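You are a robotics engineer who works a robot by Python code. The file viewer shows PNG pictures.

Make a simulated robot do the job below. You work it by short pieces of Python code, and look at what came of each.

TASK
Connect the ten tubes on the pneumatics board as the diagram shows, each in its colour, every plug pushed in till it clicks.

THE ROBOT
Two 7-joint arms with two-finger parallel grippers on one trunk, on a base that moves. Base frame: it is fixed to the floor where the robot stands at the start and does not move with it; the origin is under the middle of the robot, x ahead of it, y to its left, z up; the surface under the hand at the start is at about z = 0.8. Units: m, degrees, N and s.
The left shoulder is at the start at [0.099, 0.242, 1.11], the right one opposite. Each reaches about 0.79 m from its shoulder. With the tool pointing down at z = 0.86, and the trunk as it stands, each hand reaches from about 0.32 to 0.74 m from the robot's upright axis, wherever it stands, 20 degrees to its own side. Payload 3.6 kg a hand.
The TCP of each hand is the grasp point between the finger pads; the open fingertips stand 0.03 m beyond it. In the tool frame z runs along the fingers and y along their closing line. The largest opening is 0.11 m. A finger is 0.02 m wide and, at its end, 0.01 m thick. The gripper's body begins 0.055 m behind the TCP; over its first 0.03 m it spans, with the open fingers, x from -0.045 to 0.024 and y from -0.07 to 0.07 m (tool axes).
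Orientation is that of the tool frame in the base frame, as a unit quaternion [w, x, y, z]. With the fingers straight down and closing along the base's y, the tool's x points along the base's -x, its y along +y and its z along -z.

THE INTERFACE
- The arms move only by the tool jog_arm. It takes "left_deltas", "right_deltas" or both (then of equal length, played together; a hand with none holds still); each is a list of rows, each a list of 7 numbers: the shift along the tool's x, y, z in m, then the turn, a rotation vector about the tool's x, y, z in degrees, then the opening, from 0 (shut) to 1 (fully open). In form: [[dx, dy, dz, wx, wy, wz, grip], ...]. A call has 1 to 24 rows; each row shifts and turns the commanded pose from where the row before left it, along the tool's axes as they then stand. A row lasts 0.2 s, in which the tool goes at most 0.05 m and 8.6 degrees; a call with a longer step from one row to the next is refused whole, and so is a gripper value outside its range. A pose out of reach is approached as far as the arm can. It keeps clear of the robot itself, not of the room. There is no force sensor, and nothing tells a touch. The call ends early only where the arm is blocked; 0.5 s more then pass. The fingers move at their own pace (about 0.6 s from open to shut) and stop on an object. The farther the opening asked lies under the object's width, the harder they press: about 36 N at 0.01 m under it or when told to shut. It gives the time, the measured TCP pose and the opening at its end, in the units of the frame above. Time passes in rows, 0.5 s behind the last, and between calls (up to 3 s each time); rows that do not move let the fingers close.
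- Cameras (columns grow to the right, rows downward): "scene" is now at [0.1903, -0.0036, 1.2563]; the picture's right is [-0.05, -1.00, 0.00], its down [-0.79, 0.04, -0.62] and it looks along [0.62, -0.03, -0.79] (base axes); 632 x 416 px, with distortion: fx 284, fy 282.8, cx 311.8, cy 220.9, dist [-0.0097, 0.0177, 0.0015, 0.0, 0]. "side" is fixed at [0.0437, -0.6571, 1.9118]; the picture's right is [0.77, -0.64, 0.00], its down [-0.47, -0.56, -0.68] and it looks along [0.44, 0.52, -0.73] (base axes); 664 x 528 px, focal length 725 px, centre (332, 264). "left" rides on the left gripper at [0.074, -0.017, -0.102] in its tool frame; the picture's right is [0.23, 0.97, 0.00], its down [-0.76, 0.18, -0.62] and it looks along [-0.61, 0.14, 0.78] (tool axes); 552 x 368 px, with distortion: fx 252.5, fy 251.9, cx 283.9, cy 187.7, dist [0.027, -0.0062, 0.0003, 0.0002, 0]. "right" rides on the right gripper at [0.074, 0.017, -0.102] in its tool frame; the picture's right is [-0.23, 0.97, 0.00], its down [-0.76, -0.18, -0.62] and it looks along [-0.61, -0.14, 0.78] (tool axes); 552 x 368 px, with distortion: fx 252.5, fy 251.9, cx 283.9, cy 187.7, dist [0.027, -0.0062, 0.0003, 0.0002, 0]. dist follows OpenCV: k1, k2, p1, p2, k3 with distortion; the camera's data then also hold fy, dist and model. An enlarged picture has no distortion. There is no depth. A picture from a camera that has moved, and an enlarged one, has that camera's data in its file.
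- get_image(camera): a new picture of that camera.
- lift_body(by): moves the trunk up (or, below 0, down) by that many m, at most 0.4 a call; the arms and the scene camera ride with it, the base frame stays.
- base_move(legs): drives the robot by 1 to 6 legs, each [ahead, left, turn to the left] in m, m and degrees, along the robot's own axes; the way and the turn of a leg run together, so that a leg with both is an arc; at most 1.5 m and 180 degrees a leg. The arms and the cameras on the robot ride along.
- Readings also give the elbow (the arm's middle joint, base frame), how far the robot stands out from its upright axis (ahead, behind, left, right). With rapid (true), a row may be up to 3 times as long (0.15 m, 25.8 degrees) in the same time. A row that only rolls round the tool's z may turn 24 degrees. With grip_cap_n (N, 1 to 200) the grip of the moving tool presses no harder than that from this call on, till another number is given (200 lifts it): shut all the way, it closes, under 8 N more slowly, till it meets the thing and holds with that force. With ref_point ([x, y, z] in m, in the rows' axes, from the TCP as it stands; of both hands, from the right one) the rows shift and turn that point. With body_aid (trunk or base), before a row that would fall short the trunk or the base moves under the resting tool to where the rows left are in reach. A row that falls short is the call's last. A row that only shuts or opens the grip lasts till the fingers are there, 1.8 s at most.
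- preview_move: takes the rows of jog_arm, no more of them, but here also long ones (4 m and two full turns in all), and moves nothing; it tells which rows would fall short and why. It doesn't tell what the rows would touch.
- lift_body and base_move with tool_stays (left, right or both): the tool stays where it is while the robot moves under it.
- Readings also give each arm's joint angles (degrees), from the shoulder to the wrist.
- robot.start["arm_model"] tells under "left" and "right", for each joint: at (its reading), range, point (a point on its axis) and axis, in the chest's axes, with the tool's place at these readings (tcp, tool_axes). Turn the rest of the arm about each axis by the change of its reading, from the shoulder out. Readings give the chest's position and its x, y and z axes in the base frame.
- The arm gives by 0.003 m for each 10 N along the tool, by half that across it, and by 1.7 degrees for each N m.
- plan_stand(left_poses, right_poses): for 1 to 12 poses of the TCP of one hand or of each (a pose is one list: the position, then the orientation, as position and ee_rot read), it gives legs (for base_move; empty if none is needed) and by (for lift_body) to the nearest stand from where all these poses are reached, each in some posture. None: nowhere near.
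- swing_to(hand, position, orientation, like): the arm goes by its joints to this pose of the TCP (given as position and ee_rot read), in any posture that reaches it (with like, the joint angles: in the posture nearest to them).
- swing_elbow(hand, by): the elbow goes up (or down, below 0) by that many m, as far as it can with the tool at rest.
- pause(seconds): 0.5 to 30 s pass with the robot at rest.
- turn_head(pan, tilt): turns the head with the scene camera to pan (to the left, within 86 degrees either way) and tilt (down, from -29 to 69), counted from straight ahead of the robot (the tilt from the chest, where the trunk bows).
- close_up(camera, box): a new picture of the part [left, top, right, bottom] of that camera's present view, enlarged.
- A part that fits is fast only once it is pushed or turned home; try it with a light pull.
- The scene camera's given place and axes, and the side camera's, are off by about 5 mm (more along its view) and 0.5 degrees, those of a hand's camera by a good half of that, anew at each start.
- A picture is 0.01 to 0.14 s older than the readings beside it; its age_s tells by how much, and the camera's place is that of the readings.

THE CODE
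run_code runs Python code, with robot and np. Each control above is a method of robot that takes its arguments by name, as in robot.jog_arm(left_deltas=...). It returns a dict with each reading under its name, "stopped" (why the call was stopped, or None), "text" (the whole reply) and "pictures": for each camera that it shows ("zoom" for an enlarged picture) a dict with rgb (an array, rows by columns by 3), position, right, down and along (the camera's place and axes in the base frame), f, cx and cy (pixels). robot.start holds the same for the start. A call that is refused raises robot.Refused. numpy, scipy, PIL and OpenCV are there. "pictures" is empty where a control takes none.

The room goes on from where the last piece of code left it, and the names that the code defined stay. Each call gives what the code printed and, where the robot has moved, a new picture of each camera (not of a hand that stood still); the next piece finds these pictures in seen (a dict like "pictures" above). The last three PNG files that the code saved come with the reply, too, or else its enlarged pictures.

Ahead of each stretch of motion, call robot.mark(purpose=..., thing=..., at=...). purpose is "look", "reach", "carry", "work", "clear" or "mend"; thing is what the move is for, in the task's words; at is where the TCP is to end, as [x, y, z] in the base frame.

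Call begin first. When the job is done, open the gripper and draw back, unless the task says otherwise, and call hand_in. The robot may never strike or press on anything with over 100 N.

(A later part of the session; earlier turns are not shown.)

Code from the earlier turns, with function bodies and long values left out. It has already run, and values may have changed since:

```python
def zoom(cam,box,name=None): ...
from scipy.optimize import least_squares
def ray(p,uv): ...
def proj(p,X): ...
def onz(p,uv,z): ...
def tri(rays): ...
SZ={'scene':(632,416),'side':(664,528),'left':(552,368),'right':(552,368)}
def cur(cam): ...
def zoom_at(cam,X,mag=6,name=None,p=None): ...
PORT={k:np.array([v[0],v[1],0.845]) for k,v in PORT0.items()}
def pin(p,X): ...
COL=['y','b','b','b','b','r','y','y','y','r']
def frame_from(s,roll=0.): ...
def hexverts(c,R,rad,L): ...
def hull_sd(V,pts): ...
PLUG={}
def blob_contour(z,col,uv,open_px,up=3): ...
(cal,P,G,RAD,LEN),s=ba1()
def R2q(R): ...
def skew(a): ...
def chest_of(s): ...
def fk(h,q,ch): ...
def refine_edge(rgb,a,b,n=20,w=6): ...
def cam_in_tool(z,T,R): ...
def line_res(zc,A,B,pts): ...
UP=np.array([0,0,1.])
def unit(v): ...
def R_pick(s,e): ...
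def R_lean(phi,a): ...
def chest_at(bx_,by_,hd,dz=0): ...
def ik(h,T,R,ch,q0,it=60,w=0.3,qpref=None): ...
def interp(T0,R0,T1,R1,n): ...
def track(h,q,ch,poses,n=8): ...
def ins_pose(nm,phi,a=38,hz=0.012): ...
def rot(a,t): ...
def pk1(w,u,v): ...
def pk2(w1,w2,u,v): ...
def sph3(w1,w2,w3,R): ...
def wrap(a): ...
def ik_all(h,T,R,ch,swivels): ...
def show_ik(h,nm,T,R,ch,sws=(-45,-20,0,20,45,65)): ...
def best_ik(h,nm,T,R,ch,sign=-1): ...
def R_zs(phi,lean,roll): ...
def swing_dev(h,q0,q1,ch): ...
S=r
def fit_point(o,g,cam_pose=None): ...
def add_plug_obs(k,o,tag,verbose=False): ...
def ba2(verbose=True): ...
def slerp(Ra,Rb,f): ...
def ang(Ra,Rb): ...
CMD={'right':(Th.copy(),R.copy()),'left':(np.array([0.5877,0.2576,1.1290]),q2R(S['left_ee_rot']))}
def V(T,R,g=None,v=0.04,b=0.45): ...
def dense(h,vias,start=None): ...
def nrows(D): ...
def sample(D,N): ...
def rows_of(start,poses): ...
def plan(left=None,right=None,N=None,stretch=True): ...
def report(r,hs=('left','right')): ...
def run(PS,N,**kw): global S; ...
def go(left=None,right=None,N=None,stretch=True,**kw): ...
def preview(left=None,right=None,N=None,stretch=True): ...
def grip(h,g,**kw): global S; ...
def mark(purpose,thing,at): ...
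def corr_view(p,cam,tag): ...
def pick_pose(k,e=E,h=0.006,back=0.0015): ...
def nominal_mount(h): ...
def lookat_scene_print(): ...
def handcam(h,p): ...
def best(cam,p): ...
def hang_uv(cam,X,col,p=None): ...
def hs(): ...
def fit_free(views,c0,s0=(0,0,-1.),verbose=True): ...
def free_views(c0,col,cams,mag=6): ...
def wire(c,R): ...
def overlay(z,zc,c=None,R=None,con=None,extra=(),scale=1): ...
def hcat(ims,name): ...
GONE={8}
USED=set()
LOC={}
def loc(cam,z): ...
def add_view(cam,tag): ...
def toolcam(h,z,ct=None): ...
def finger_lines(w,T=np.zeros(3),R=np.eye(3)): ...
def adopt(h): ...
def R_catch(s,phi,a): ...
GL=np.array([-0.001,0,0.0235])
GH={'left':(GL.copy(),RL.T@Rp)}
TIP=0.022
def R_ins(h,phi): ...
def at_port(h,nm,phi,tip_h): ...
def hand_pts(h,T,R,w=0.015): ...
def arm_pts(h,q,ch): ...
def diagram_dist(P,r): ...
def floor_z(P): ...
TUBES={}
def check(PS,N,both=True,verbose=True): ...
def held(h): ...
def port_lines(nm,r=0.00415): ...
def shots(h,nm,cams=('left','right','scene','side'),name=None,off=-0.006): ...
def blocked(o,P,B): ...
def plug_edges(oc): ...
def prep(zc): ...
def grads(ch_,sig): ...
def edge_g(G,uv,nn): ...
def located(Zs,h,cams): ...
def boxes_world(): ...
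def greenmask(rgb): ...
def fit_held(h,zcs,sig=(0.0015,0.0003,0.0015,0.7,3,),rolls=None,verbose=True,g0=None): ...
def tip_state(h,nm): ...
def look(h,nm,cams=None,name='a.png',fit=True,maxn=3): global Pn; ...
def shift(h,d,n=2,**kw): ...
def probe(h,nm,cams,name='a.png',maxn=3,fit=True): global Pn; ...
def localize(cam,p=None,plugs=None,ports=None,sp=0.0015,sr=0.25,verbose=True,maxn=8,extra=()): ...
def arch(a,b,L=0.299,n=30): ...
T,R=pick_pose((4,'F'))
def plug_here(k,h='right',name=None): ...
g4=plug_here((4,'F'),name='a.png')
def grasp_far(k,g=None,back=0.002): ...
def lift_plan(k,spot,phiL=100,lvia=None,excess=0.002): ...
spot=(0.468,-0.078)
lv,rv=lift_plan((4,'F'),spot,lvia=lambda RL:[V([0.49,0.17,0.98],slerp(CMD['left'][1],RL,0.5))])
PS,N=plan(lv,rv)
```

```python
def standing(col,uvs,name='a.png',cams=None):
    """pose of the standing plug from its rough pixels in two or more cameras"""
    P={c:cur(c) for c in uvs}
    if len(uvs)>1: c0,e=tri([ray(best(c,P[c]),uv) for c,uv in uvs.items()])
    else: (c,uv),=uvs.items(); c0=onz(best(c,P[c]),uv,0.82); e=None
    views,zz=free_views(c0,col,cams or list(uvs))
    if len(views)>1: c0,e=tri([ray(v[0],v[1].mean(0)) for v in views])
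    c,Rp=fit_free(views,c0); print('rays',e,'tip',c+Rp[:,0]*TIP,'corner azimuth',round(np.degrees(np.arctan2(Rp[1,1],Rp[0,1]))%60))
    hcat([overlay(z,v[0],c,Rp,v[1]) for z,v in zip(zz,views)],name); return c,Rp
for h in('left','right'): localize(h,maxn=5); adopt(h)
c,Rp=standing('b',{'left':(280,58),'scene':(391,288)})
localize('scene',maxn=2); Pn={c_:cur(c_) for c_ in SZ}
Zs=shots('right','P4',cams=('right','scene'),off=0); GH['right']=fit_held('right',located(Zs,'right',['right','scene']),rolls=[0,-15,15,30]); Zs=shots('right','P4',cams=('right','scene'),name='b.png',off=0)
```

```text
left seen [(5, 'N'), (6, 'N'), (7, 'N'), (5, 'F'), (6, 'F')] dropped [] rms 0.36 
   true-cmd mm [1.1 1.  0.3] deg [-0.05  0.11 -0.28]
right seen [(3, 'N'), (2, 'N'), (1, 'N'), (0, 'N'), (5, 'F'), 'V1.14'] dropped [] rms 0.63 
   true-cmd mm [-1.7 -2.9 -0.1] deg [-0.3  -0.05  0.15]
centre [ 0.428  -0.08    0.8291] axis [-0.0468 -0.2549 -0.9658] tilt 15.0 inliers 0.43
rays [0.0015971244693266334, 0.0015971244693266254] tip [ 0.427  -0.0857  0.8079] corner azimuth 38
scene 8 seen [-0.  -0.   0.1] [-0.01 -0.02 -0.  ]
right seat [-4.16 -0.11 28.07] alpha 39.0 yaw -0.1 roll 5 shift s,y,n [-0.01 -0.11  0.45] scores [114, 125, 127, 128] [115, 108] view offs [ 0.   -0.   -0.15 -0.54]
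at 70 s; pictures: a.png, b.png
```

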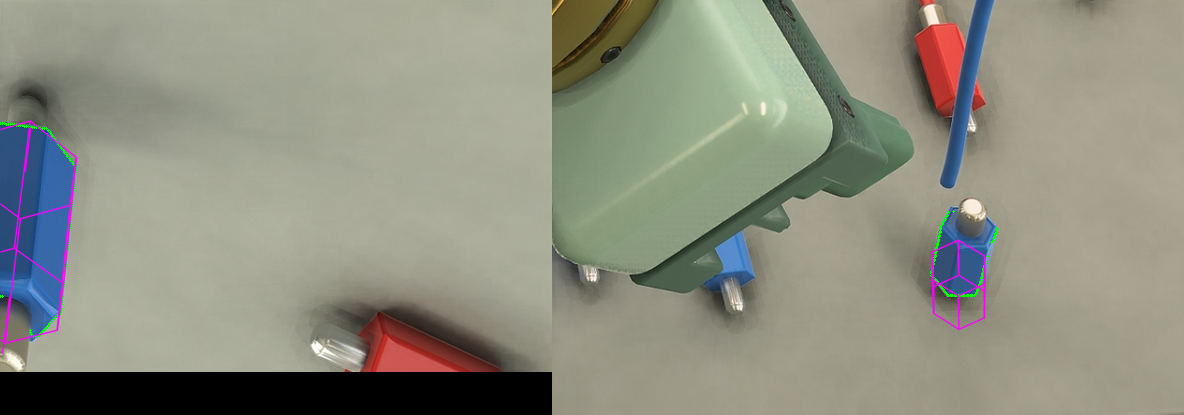

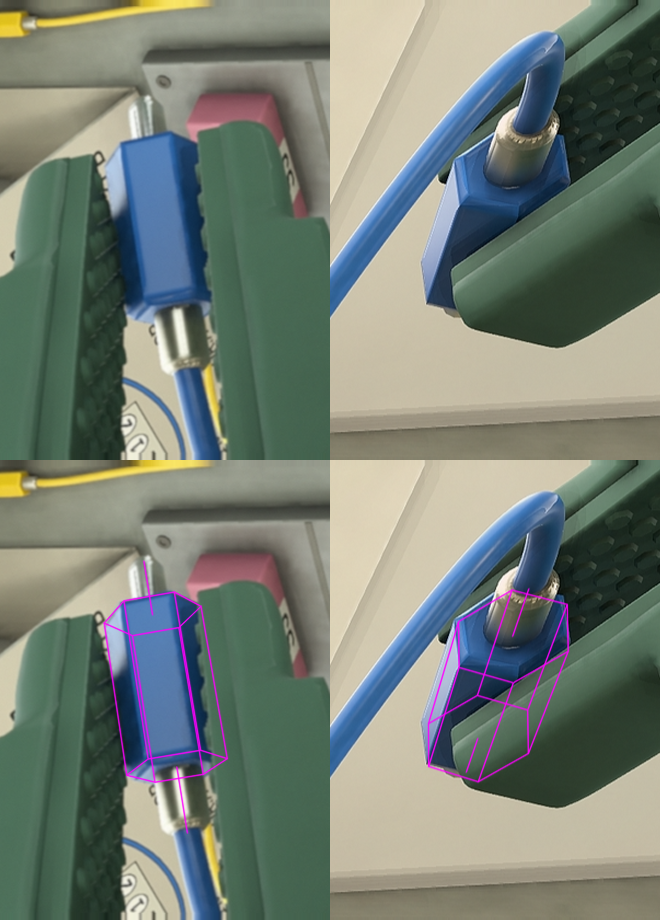

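```python
shift('right',[0.004,0,-0.005],3)
pl=cur('left'); z=zoom('left',[210,10,350,103],'a.png')
```

```text
rows 3 t 71.0
right: at [0.4926, -0.1354, 1.1446] off [0.9 0.8 0.1] mm 0.22 deg w 0.0134 q [ 152   64 -100  130  138  -96   11] elbow [0.2536, -0.4027, 1.2338]
at 71 s; pictures: scene, right, side, a.png
```

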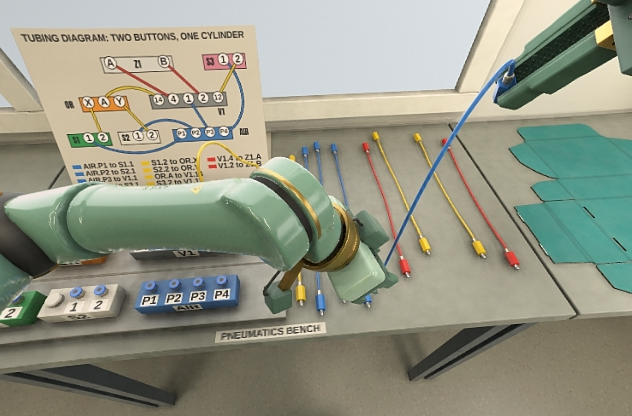

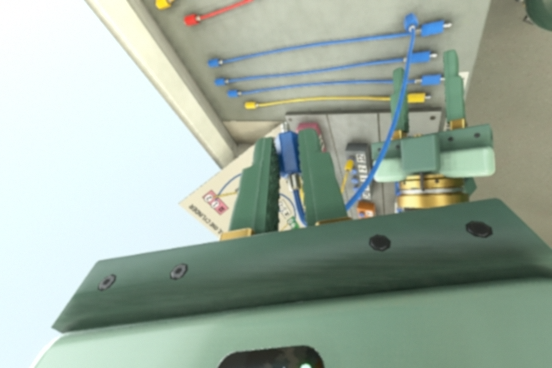

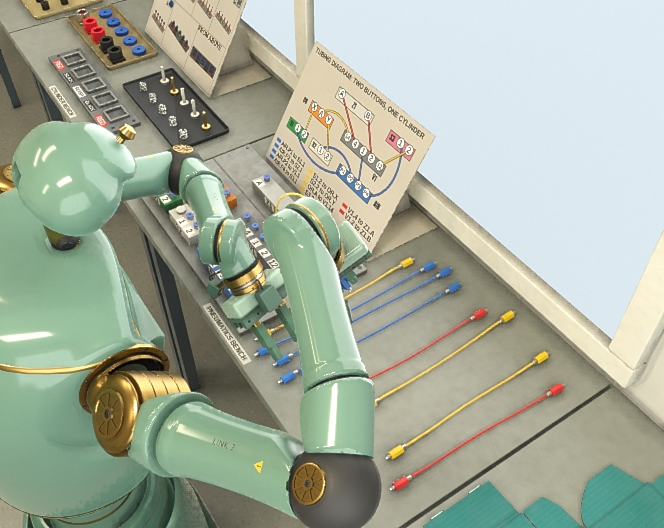

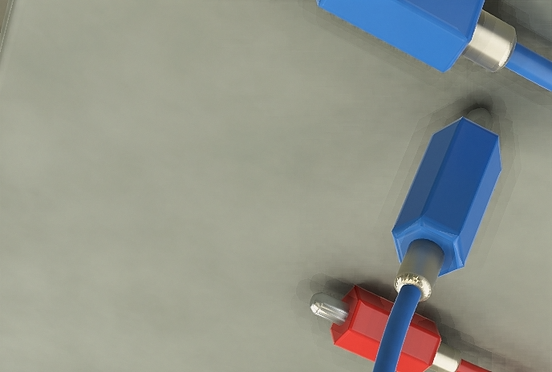

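```python
pl=cur('left'); z1=zoom('left',[250,0,390,93]); pr=cur('right'); z2=zoom('right',[365,0,457,61]); z3=zoom('left',[250,0,390,93])
hcat([z1['rgb'],z2['rgb'],z3['rgb']],'a.png')
```

```text
at 71 s; pictures: a.png
```

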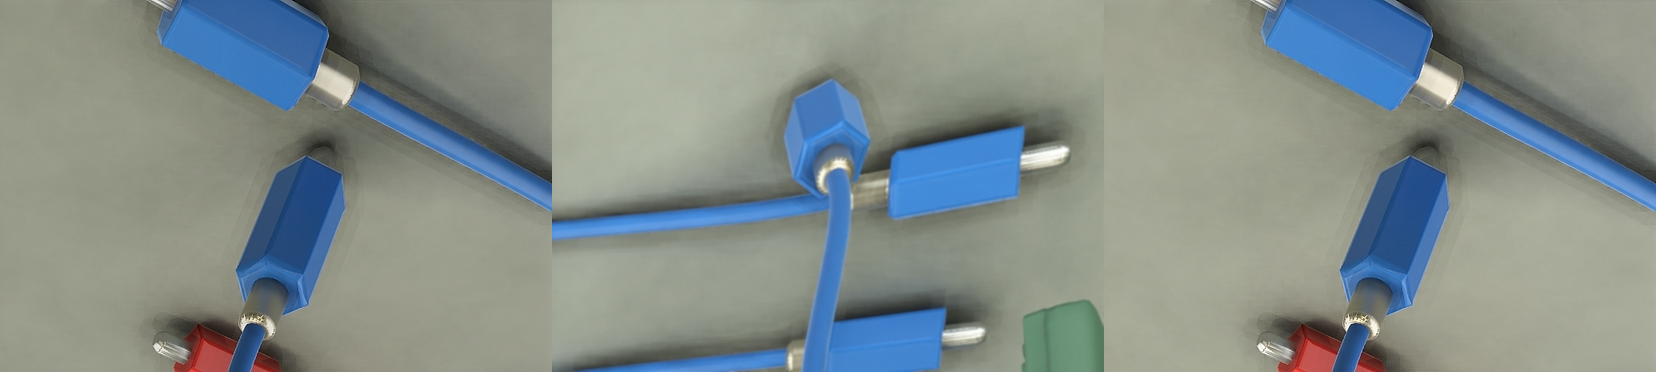

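```python
c,Rp=standing('b',{'left':(324,59),'right':(411,22)})
def catch_plan(c,Rp,phi=100,a=37):
    RL=R_catch(Rp[:,0],phi,a); TL=c-RL@GL
    return [V(TL-RL[:,2]*0.03+UP*0.008,RL,g=0.028/0.11,v=0.03),V(TL,RL,v=0.012)]
lv=catch_plan(c,Rp); PS,N=plan(lv); o=check(PS,N); r=preview(lv); print(lv[-1]['T'],lv[-1]['R'][:,2])
```

```text
centre [ 0.4844 -0.05    0.8198] axis [ 0.2118  0.0177 -0.9771] tilt 12.3 inliers 0.52
rays [0.0005200592203085998, 0.0005200592203084534] tip [ 0.4891 -0.0496  0.7983] corner azimuth 8
hands apart min 164 | ferrules apart max 306 end 306 | left: over things -7 diagram 271 tubes 155 | right: over things 296 diagram 437 tubes 330
rows 6 every row is in reach
[ 0.478  -0.0356  0.8372] [ 0.2712 -0.5789 -0.769 ]
at 71 s; pictures: scene, side, a.png
```

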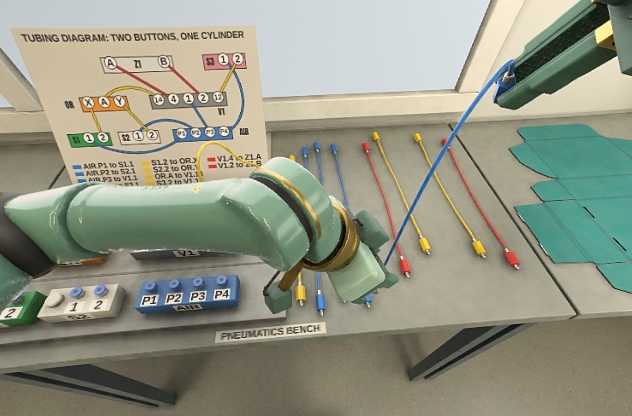

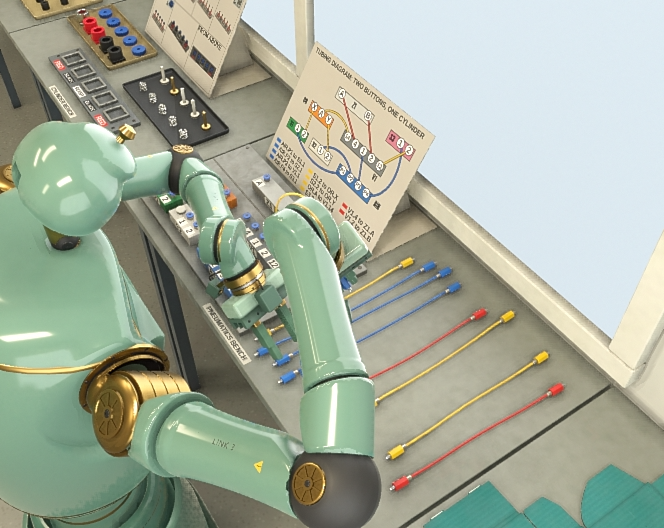

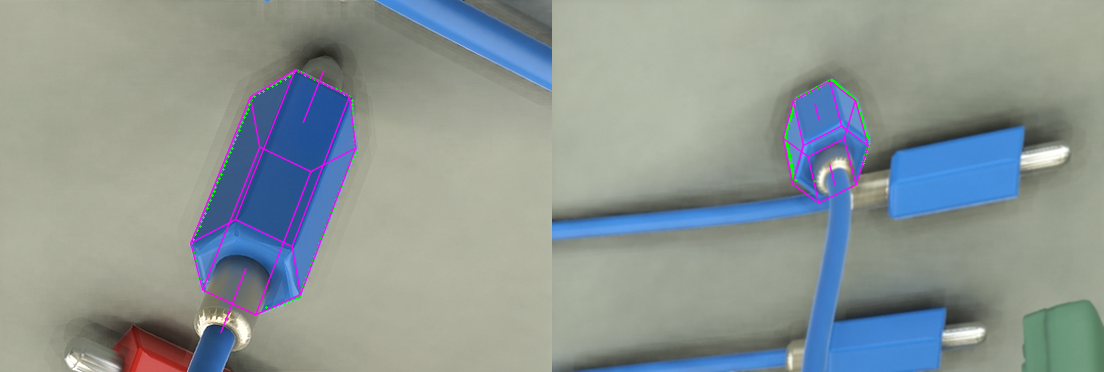

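```python
def finger_clear(T,R,w):
    """least height of the finger boxes over the bench, and least distance to lying plugs"""
    P=np.array([[x,sg*(w/2+y),z] for sg in(1,-1) for x in np.linspace(-.01,.01,6) for y in(0,.005,.01) for z in np.linspace(0.01,0.03,6)]+[[x,sg*(w/2+y),z] for sg in(1,-1) for x in(-.0105,.0105) for y in(0,.008,.015) for z in np.linspace(-.03,0.012,8)])
    P=T+P@R.T; d=1
    for k,g in PLUG.items():
        if k[0] in GONE: continue
        a=np.clip((P-g['c'])@g['s'],-0.012,0.012); d=min(d,np.linalg.norm(P-g['c']-a[:,None]*g['s'],axis=1).min()-0.0074)
    return round((P[:,2].min()-0.7985)*1000,1),round(d*1000,1)
GL=np.array([-0.0005,0,0.0245])
lv=catch_plan(c,Rp); print(finger_clear(lv[-1]['T'],lv[-1]['R'],0.028))
def catch(c,Rp,lv):
    go(left=lv); T,R=CMD['left']; GH['left']=(R.T@(c-T),R.T@Rp)
    z=zoom_at('left',c,4,p=best('left',cur('left')))
    g=fit_held('left',[dict(best('left',z),own=True)],sig=(0.002,0.002,0.0007,2,1))
    hcat([overlay(z,toolcam('left',z),*GH['left'],extra=finger_lines(S['left_width']))],'a.png'); return g
mark('reach','free plug of the blue tube',lv[-1]['T'])
g=catch(c,Rp,lv)
```

```text
(np.float64(5.6), np.float64(7.0))
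rows 6 t 73.0
left: at [0.4753, -0.036, 0.8403] off [-2.4 -0.6  2. ] mm 0.36 deg w 0.0288 q [ 74  10 -90 116  57 -82  52] elbow [0.497, 0.3564, 0.9614]
left seat [-0.43  1.12 24.84] alpha 36.8 yaw -1.3 roll 73 shift s,y,n [0.31 1.12 0.15] scores [77] [125] view offs [0. 0.]
at 73 s; pictures: scene, left, side, a.png
```

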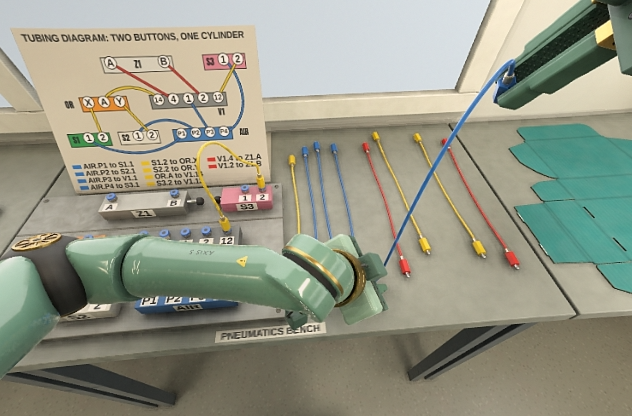

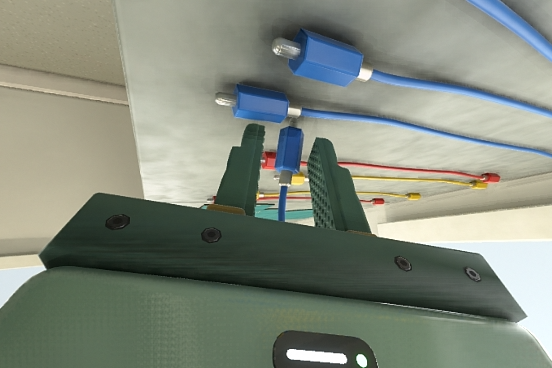

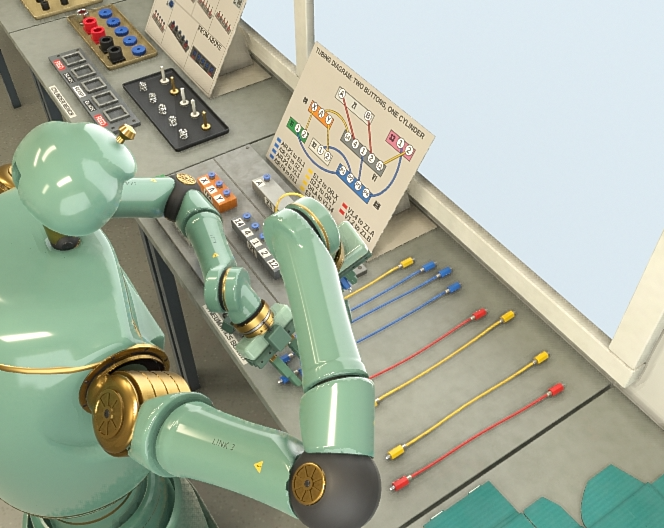

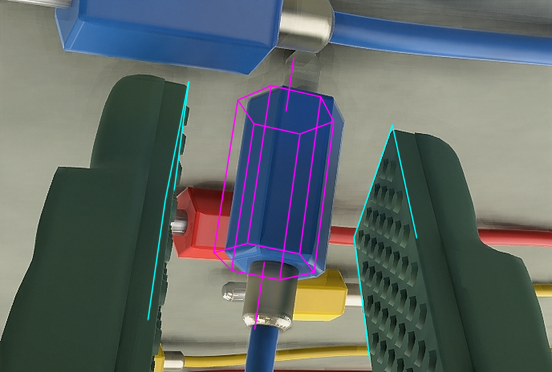

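```python
grip('left',0.0)
z=zoom_at('left',GL,4,p=toolcam('left',cur('left')))
GH['left']=fit_held('left',[dict(best('left',z),own=True)],sig=(0.002,0.0003,0.0007,0.7,1),rolls=[0,15,30,45])
ims=[overlay(z,toolcam('left',z),*GH['left'])]
def tube_overlay(cam,box):
    z=zoom(cam,box); return overlay(z,best(cam,z),extra=[s for C in TUBES.values() for s in zip(C[:-1],C[1:])])
ims.append(tube_overlay('scene',[160,125,310,245])); hcat(ims,'a.png')
for phL in(75,85,95,105):
    TLh,RLh=at_port('left','S3.1',phL,0.012); TLe,_=at_port('left','S3.1',phL,-0.01); TRh,RRh=at_port('right','P4',220,0.012)
    print(phL,end=' '); check({'left':[(TLh,RLh,0),(TLe,RLh,0)],'right':[(TRh,RRh,0)]*2},2); best_ik('left','S3.1',TLh,RLh,chest_of(S))
for ph in(205,220,235): best_ik('right','P4',*at_port('right','P4',ph,0.012),chest_of(S))
```

```text
grip None 73.5
left: at [0.4758, -0.0361, 0.8408] off [-1.9 -0.7  2.5] mm 0.36 deg w 0.0135 q [ 74  10 -90 116  57 -82  52] elbow [0.4945, 0.3558, 0.9589]
left seat [-0.05 -0.01 24.73] alpha 37.1 yaw 0.9 roll 63 shift s,y,n [ 0.45 -0.01 -0.22] scores [61, 61, 50, 61] [111] view offs [ 0. -0.]
75 hands apart min 132 | ferrules apart max 203 end 203 | left: over things 3 diagram 49 tubes 24 | right: over things 25 diagram 264 tubes 84
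left S3.1     sw -60..20 best -40 margin 41 [  75   22  -47   68  123 -111  -26]
85 hands apart min 122 | ferrules apart max 203 end 203 | left: over things 3 diagram 59 tubes 14 | right: over things 25 diagram 264 tubes 84
left S3.1     sw -60..30 best -40 margin 47 [  72   24  -46   76  116 -104  -17]
95 hands apart min 113 | ferrules apart max 203 end 203 | left: over things 3 diagram 67 tubes 5 | right: over things 25 diagram 264 tubes 84
left S3.1     sw -60..30 best -30 margin 52 [ 74  31 -55  84 112 -90 -10]
105 hands apart min 106 | ferrules apart max 203 end 203 | left: over things 3 diagram 67 tubes 2 | right: over things 25 diagram 264 tubes 84
left S3.1     sw -60..40 best -30 margin 54 [ 72  33 -54  90 103 -86   3]
right P4       sw -60..60 best -40 margin 22 [  64    0  -76  122   70 -134  113]
right P4       sw -60..70 best -60 margin 20 [  47   -1  -61  124   63 -129   78]
right P4       sw -60..70 best -60 margin 21 [  48    2  -56  123   70 -120   57]
at 74 s; pictures: scene, left, side, a.png
```

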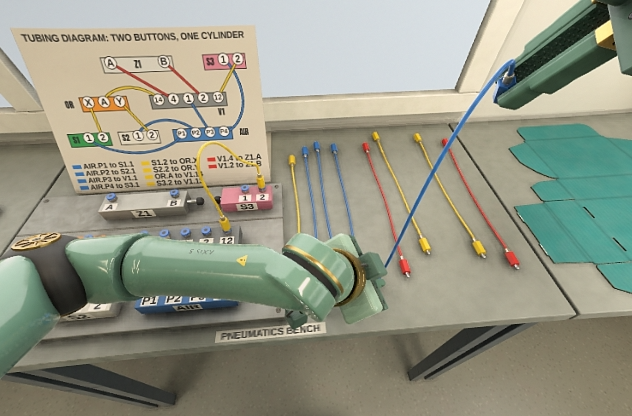

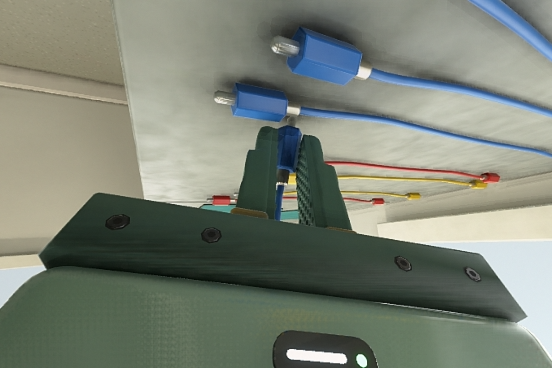

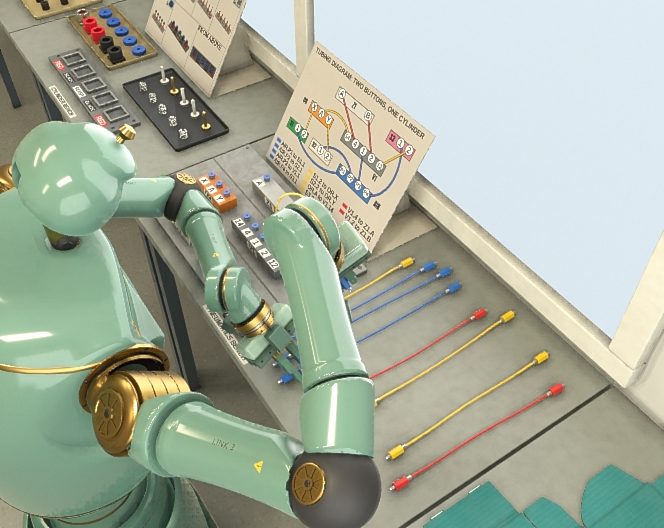

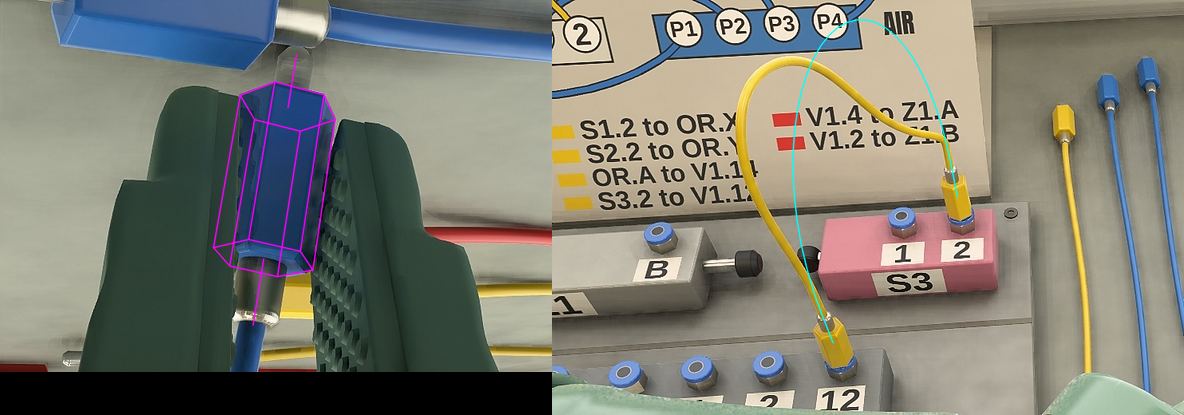

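```python
from scipy.interpolate import CubicSpline
def poly_dist(P,Q):
    Q=np.array(Q,float); A=Q[:-1]; E_=Q[1:]-A; t=np.clip(((P[:,None]-A)*E_).sum(2)/(E_*E_).sum(1),0,1)
    return np.linalg.norm(P[:,None]-A-t[...,None]*E_,axis=2).min(1)
def fit_arch(a,b,polys,L=0.299,C0=None):
    """polys: list of (camera, pixel polyline)"""
    C=(arch(a,b,L) if C0 is None else C0)[2:-2]; s=np.r_[0,np.cumsum(np.linalg.norm(np.diff(C,axis=0),axis=1))]; n=16
    X0=np.array([np.interp(np.linspace(0,s[-1],n),s,C[:,k]) for k in range(3)]).T
    def curve(x): X=X0.copy(); X[1:-1]+=x.reshape(-1,3); return X
    def res(x):
        X=curve(x); r=[(np.linalg.norm(np.diff(X,axis=0),axis=1)-L/(n-1))/0.001,np.diff(np.vstack([X[0]-UP*0.02,X,X[-1]-UP*0.02]),2,axis=0).ravel()/0.012,x/0.3]
        for pc,Q in polys:
            uv=proj(pc,X); r+=[poly_dist(np.array(Q,float),uv)/1.5]
        return np.concatenate(r)
    X=curve(least_squares(res,np.zeros(3*(n-2)),x_scale=0.01,max_nfev=80).x)
    X=CubicSpline(np.arange(n),X)(np.linspace(0,n-1,46))
    return np.vstack([PORT[a]+UP*0.012,PORT[a]+UP*0.022,X,PORT[b]+UP*0.022,PORT[b]+UP*0.012])
ps=best('scene',cur('scene')); pd=best('side',cur('side'))
TUBES['Y1']=fit_arch('S3.2','V1.12',[(ps,[(223,212),(214,196),(205,180),(199,166),(198,156),(202,146),(212,142),(222,146),(232,154),(245,163),(255,166),(259,172)]),(pd,[(281,240),(279,220),(277,204),(280,196),(287,193),(297,194),(308,201),(320,216),(331,229),(338,238)])])
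print(TUBES['Y1'][2:-2:3])
hcat([tube_overlay('scene',[160,125,310,245])],'a.png')
for phL in(60,70,80,90,100):
    TLh,RLh=at_port('left','S3.1',phL,0.012); TLe,_=at_port('left','S3.1',phL,-0.01); TRh,RRh=at_port('right','P4',220,0.012)
    print(phL,end=' '); check({'left':[(TLh,RLh,0),(TLe,RLh,0)],'right':[(TRh,RRh,0)]*2},2); best_ik('left','S3.1',TLh,RLh,chest_of(S))
```

```text
[[0.7059 0.115  0.884 ]
 [0.7033 0.1191 0.9034]
 [0.6953 0.1294 0.9185]
 [0.6876 0.1399 0.9338]
 [0.6813 0.1482 0.9509]
 [0.6746 0.1552 0.9684]
 [0.6668 0.1624 0.9854]
 [0.6565 0.1717 0.9999]
 [0.6412 0.1826 1.0066]
 [0.624  0.1908 1.0005]
 [0.6151 0.1915 0.9827]
 [0.6137 0.1886 0.9629]
 [0.6133 0.1861 0.943 ]
 [0.6121 0.1831 0.9232]
 [0.6119 0.1806 0.9033]
 [0.613  0.1858 0.884 ]]
60 hands apart min 148 | ferrules apart max 203 end 203 | left: over things 3 diagram 39 tubes 21 | right: over things 25 diagram 264 tubes 84
left S3.1     sw -60..50 best -50 margin 34 [  77   12  -39   53  127 -130  -34]
70 hands apart min 137 | ferrules apart max 203 end 203 | left: over things 3 diagram 45 tubes 17 | right: over things 25 diagram 264 tubes 84
left S3.1     sw -60..20 best -50 margin 39 [  73   16  -38   63  122 -123  -26]
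80 hands apart min 127 | ferrules apart max 203 end 203 | left: over things 3 diagram 54 tubes 10 | right: over things 25 diagram 264 tubes 84
left S3.1     sw -60..20 best -40 margin 45 [  73   23  -46   72  119 -107  -22]
90 hands apart min 117 | ferrules apart max 203 end 203 | left: over things 3 diagram 64 tubes 4 | right: over things 25 diagram 264 tubes 84
left S3.1     sw -60..30 best -40 margin 49 [  70   26  -45   80  112 -101  -12]
100 hands apart min 110 | ferrules apart max 203 end 203 | left: over things 3 diagram 67 tubes 1 | right: over things 25 diagram 264 tubes 84
left S3.1     sw -60..40 best -30 margin 55 [ 73  32 -55  87 107 -87  -4]
at 74 s; pictures: a.png
```

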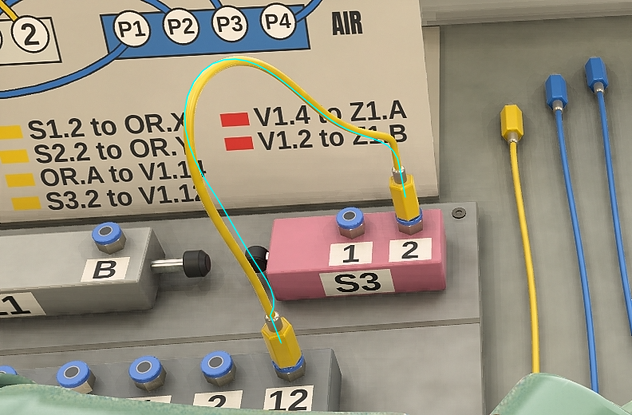

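```python
PHI={'left':75,'right':220}; TGT={'left':'S3.1','right':'P4'}
TLh,RLh=at_port('left','S3.1',75,0.012); TRh,RRh=at_port('right','P4',220,0.012)
T0l,R0l=CMD['left']; T0,R0=CMD['right']; print(ang(R0,RRh),ang(R0l,RLh))
RLm=R_ins('left',100)
lv=[V(T0l+[0,0.015,0.07],slerp(R0l,RLm,0.5),v=0.025),V([0.55,0.09,1.07],RLm),V([0.70,0.22,1.10],slerp(RLm,RLh,0.8)),V(TLh-RLh[:,2]*0.07+[0.008,0,0],RLh),V(TLh,RLh,v=0.02)]
rv=[V([0.49,-0.12,1.13],slerp(R0,RRh,0.2),v=0.006),V([0.50,0.02,1.10],slerp(R0,RRh,0.7),v=0.022),V([0.51,0.15,1.03],RRh,v=0.035),V(TRh+UP*0.04,RRh,v=0.035),V(TRh,RRh,v=0.02)]
PS,N=plan(lv,rv); o=check(PS,N); print(np.c_[np.round(o).astype(int),np.round(np.array([p[0] for p in PS['left']])*1000).astype(int),np.round(np.array([p[0] for p in PS['right']])*1000).astype(int)]); r=preview(lv,rv)
```

```text
46.089334888968104 27.0911796644965
hands apart min 95 | ferrules apart max 294 end 202 | left: over things 7 diagram 60 tubes 13 | right: over things 25 diagram 264 tubes 82
[[ 183  294    7  273  159  295  435  349  478  -33  850  492 -134 1143]
 [ 169  268   31  279  156  291  432  344  478  -28  874  491 -130 1139]
 [ 154  242   57  284  149  287  428  339  480  -20  898  491 -125 1135]
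 [ 135  215   83  286  136  284  423  330  488   -6  925  491 -116 1131]
 [ 118  188  112  287  122  281  415  318  498   11  953  491 -104 1128]
 [ 104  162  141  288  109  277  406  303  511   30  982  492  -89 1124]
 [  95  139  171  290   98  274  396  286  525   51 1012  493  -72 1120]
 [  96  124  197  284   92  270  386  267  542   73 1038  495  -52 1115]
 [ 103  122  207  275   92  266  375  247  564   97 1059  496  -31 1111]
 [ 110  130  196  262   83  260  365  226  589  122 1074  498   -8 1105]
 [ 125  144  205  244   64  253  353  203  616  148 1083  500   16 1096]
 [ 141  163  210  220   57  243  342  179  645  173 1088  502   43 1086]
 [ 158  183  207  192   53  230  331  153  676  196 1086  504   71 1072]
 [ 171  197  186  157   50  177  320  128  703  212 1065  506  100 1057]
 [ 169  198  151  126   42  159  311  104  716  212 1029  507  128 1038]
 [ 161  200  115  101   41  136  303   87  724  207  994  507  151 1014]
 [ 158  205   86   82   39  107  292   82  727  200  965  503  166  985]
 [ 157  207   63   71   35   78  283   82  726  191  942  499  176  956]
 [ 146  206   47   66   23   54  274   83  721  180  926  497  181  932]
 [ 137  203   32   62   15   35  267   83  716  169  911  497  182  913]
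 [ 132  202   25   60   13   25  264   84  714  163  904  497  182  903]]
rows 21 every row is in reach
at 74 s; pictures: scene, side
```

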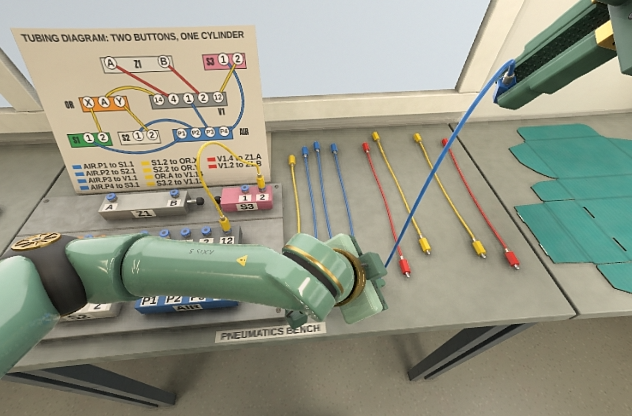

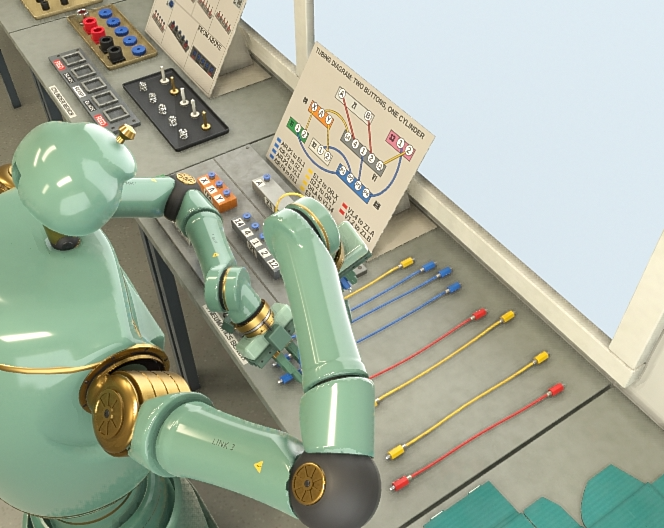

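```python
mark('carry','blue tube to P4 and S3.1',TRh)
run(PS,N)
def measure(cams={'left':('left','right','scene','side'),'right':('right','left','scene','side')},hs=('left','right'),rolls=(0,15,30,45)):
    global Pn
    for h in('left','right'): localize(h,maxn=3,sp=0.002); adopt(h)
    localize('scene',maxn=1,verbose=False); Pn={c:cur(c) for c in SZ}
    for h,nmf in zip(hs,('a.png','b.png')):
        Zs=shots(h,TGT[h],cams=cams[h]); GH[h]=fit_held(h,located(Zs,h,cams[h]),rolls=rolls)
        shots(h,TGT[h],cams=cams[h],name=nmf); print('   ',h,TGT[h],'tip - port mm',np.round(tip_state(h,TGT[h]),1),'axis',np.round(held(h)[1][:,0],3))
measure()
```

```text
rows 21 t 78.1
left: at [0.7108, 0.1637, 0.9058] off [-2.8  0.3  2.2] mm 0.47 deg w 0.0135 q [  80   26  -57   69  127 -102  -30] elbow [0.5049, 0.4374, 1.0109]
right: at [0.4974, 0.1846, 0.9048] off [0.2 3.1 1.6] mm 0.37 deg w 0.0134 q [ 120    1 -114  124   65  -66  115] elbow [0.4736, -0.138, 1.1899]
left seen [(2, 'N'), (3, 'F'), 'S3.1'] dropped [] rms 0.13 
   true-cmd mm [-1.3  0.2 -0.1] deg [-0.33 -0.06  0.35]
right seen [(0, 'F'), (1, 'F'), 'P4', 'P3', 'P2'] dropped [] rms 0.31 
   true-cmd mm [0.4 2.5 0.2] deg [0.1  0.3  0.23]
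left seat [-0.15  0.04 25.19] alpha 39.3 yaw 0.1 roll 63 shift s,y,n [0.31 0.04 0.35] scores [261, 262, 228, 263] [116, 132, 100, 64] view offs [ 0.   -0.   -0.09 -0.15  0.03  0.09  0.11 -0.49]
    left S3.1 tip - port mm [-1.3  0.4 11.7] axis [-0.003  0.034 -0.999]
right seat [-4.13 -0.02 27.97] alpha 38.6 yaw 0.0 roll -1 shift s,y,n [-0.06 -0.02 -0.09] scores [85, 82, 71, 82] [135, 35, 0] view offs [-0.    0.   -0.02  0.07  0.    0.  ]
    right P4 tip - port mm [ 0.1  2.8 12.2] axis [-0.001  0.008 -1.   ]
at 78 s; pictures: scene, right, left, side, a.png, b.png
```

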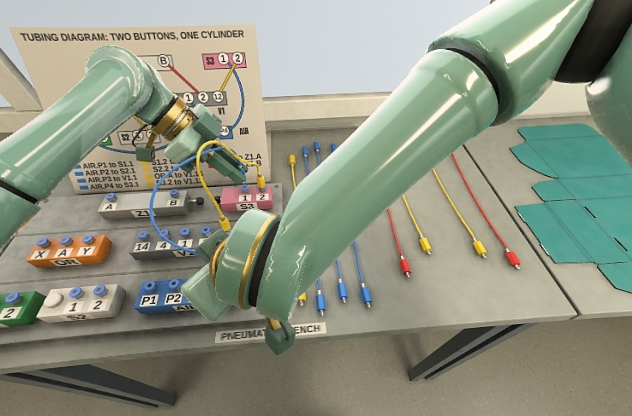

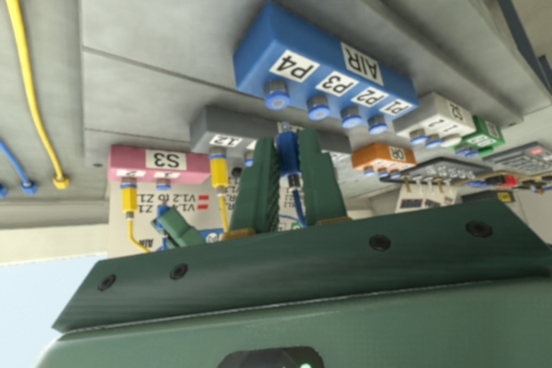

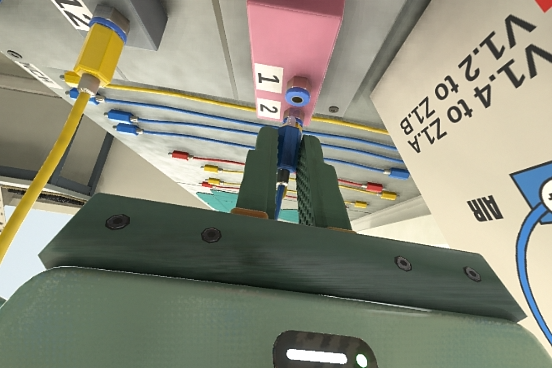

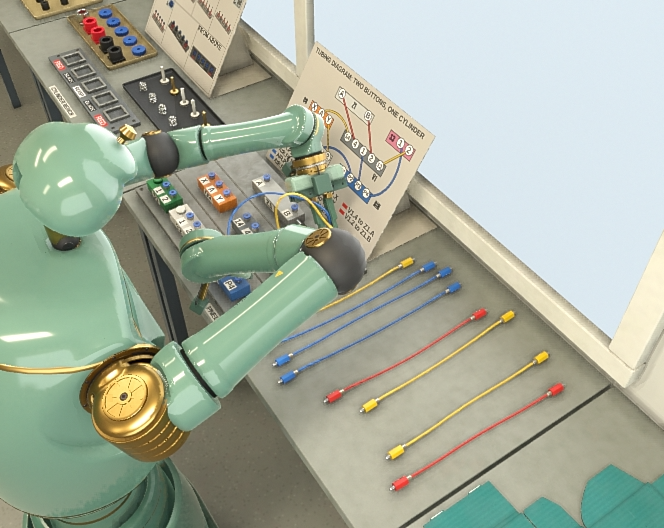

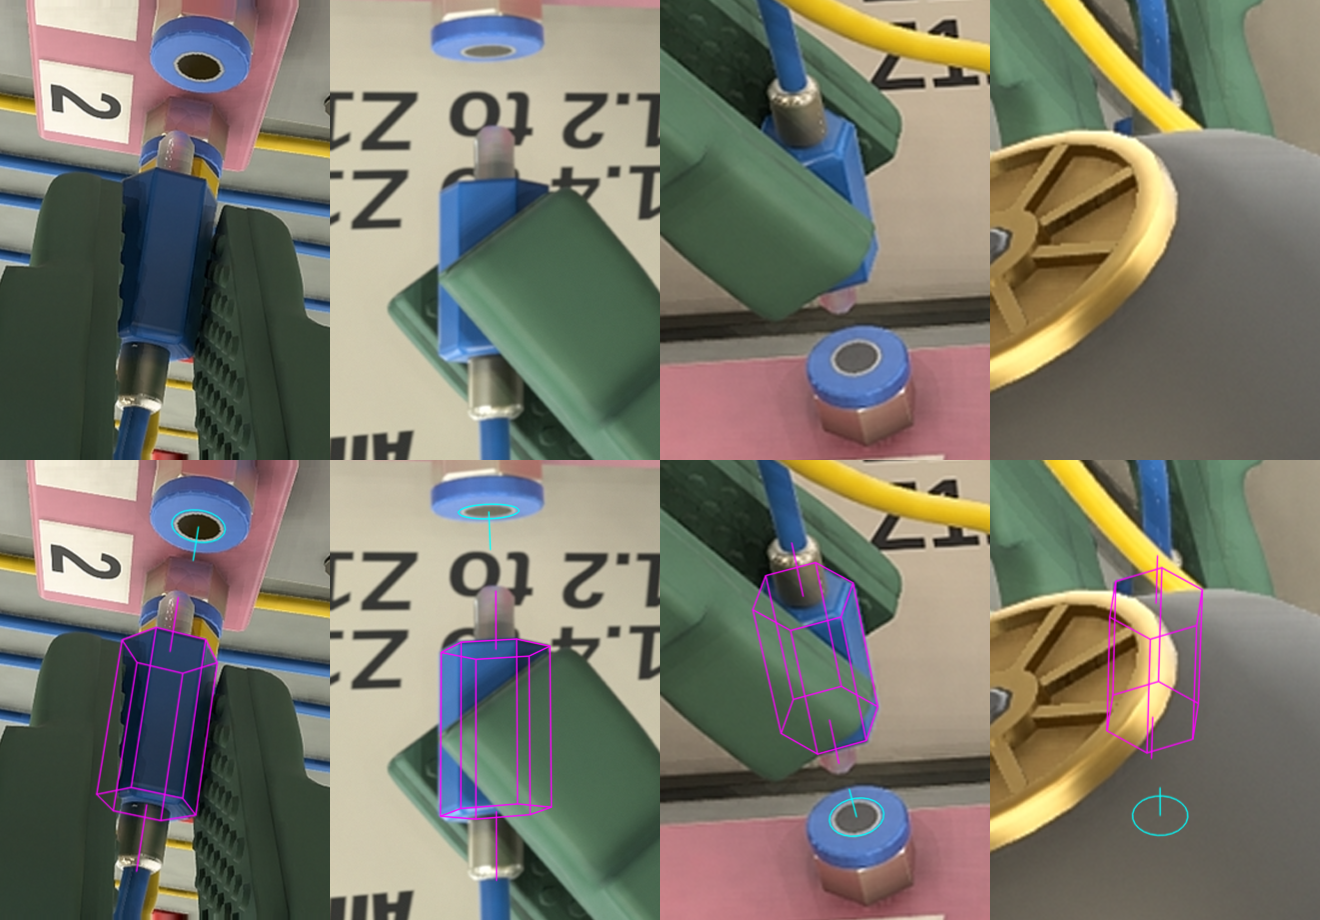

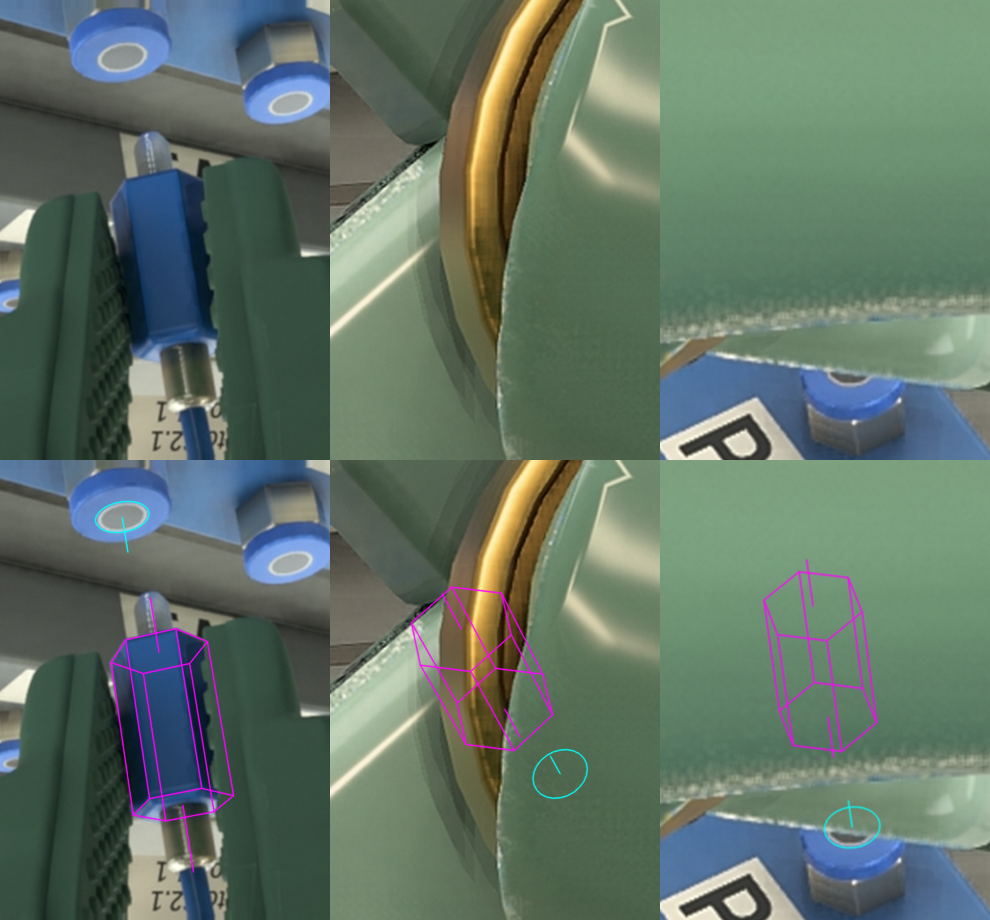

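```python
zs=zoom('scene',[120,120,300,280],'a.png'); zd=zoom('side',[200,160,360,290],'b.png')
```

```text
at 78 s; pictures: a.png, b.png
```

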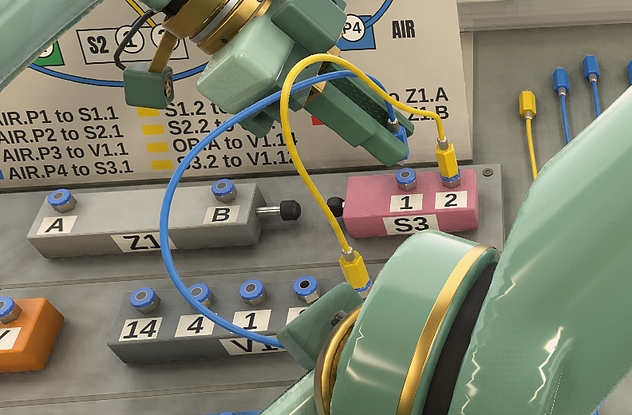

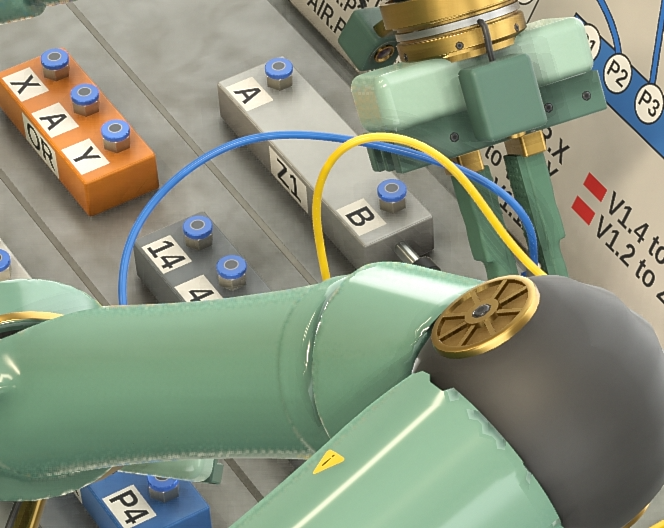

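```python
def fit_curve(A,B,polys,L,C0=None):
    n=18
    if C0 is None:
        t=np.linspace(0,1,40)[:,None]; f=lambda k:(1-t)**3*A+3*(1-t)**2*t*(A+UP*k)+3*(1-t)*t**2*(B+UP*k)+t**3*B
        ks=np.linspace(0.02,0.3,60); C0=f(np.interp(L,[np.linalg.norm(np.diff(f(k),axis=0),axis=1).sum() for k in ks],ks))
    s=np.r_[0,np.cumsum(np.linalg.norm(np.diff(C0,axis=0),axis=1))]
    X0=np.array([np.interp(np.linspace(0,s[-1],n),s,C0[:,k]) for k in range(3)]).T; X0[0]=A; X0[-1]=B
    def curve(x): X=X0.copy(); X[1:-1]+=x.reshape(-1,3); return X
    def res(x):
        X=curve(x); r=[(np.linalg.norm(np.diff(X,axis=0),axis=1)-L/(n-1))/0.001,np.diff(np.vstack([X[0]-UP*0.02,X,X[-1]-UP*0.02]),2,axis=0).ravel()/0.006,x/0.3]
        for pc,Q in polys:
            d=(X.mean(0)-pc['position'])@pc['along']; r+=[poly_dist(np.array(Q,float),proj(pc,X))*d/pc['f']/0.0015]
        return np.concatenate(r)
    X=curve(least_squares(res,np.zeros(3*(n-2)),x_scale=0.01,max_nfev=100).x)
    return CubicSpline(np.arange(n),X)(np.linspace(0,n-1,52))
ferr=lambda h:held(h)[0]-held(h)[1][:,0]*0.022
C=fit_curve(ferr('left'),ferr('right'),[(best('scene',zs),[(390,105),(375,85),(345,73),(300,85),(250,110),(205,145),(175,180),(163,225),(172,275),(200,310),(240,332),(278,343)]),(best('side',zd),[(533,240),(520,210),(480,180),(420,152),(350,138),(280,135),(215,150),(160,195),(130,245),(122,300)])],0.347)
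print(C[::3])
```

```text
[[0.7085 0.1478 0.9056]
 [0.7076 0.1474 0.9258]
 [0.7023 0.1527 0.9446]
 [0.6921 0.1613 0.9596]
 [0.6806 0.1744 0.9699]
 [0.6684 0.1899 0.9745]
 [0.6565 0.2062 0.9762]
 [0.6442 0.2223 0.9754]
 [0.631  0.2376 0.9732]
 [0.6163 0.2511 0.9698]
 [0.5993 0.2607 0.9644]
 [0.5808 0.2635 0.9567]
 [0.5619 0.2612 0.9498]
 [0.5446 0.2521 0.9444]
 [0.5294 0.2392 0.9408]
 [0.5202 0.2221 0.9354]
 [0.5163 0.2056 0.9243]
 [0.5134 0.1973 0.9062]]
at 78 s; pictures: none, as the robot has not moved
```

```python
def press(hs=('left','right'),depth=-0.0165):
    vs={}
    for h in hs:
        T1,R1=at_port(h,TGT[h],PHI[h],0.003); T2,_=at_port(h,TGT[h],PHI[h],depth); vs[h]=[V(T1,R1,v=0.006,b=0.15),V(T2,R1,v=0.004)]; USED.add(TGT[h])
    mark('work','press the plugs home in '+' and '.join(TGT[h] for h in hs),T2)
    go(**vs)
def seat_pics(hs=('left','right'),name='a.png'):
    ims=[]
    for h in hs:
        L=localize(h,maxn=2,sp=0.004); Rp=L['R']@GH[h][1]; c=L['T']+L['R']@GH[h][0]
        print('    ',h,TGT[h],'tip - port mm',np.round((c+Rp[:,0]*TIP-PORT[TGT[h]])*1000,1)); LOC[h]['d']=np.zeros(6)
        z=zoom_at(h,GH[h][0]+GH[h][1][:,0]*0.006,4,p=toolcam(h,cur(h))); ims.append(overlay(z,toolcam(h,z),extra=[(GH[h][0]+GH[h][1][:,0]*0.012+GH[h][1]@[0,RAD*np.cos(a),RAD*np.sin(a)],GH[h][0]+GH[h][1][:,0]*0.012+GH[h][1]@[0,RAD*np.cos(a+np.pi/3),RAD*np.sin(a+np.pi/3)]) for a in np.arange(6)*np.pi/3])[:,110:450])
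    hcat(ims,name)
press(); seat_pics()
```

```text
rows 8 t 80.0
left: at [0.7131, 0.1637, 0.8825] off [-0.7 -0.7  7.6] mm 0.51 deg w 0.0135 q [  77   24  -56   66  126 -101  -36] elbow [0.5055, 0.4332, 0.9982]
right: at [0.4982, 0.1814, 0.8818] off [ 0.8 -0.2  7.1] mm 1.19 deg w 0.0134 q [ 116    1 -117  123   60  -68  117] elbow [0.4824, -0.1372, 1.1685]
left seen [(2, 'N'), 'V1.2'] dropped [] rms 0.03 
   true-cmd mm [-0.5  0.3  5.4] deg [-0.1   0.08  0.02]
     left S3.1 tip - port mm [ -0.5   0.2 -11.1]
right seen ['P2'] dropped [] rms 0.01 
   true-cmd mm [1.4 1.1 6.7] deg [ 0.04 -0.03  0.  ]
     right P4 tip - port mm [ 1.4  1.2 -9.8]
at 80 s; pictures: scene, right, left, side, a.png
```

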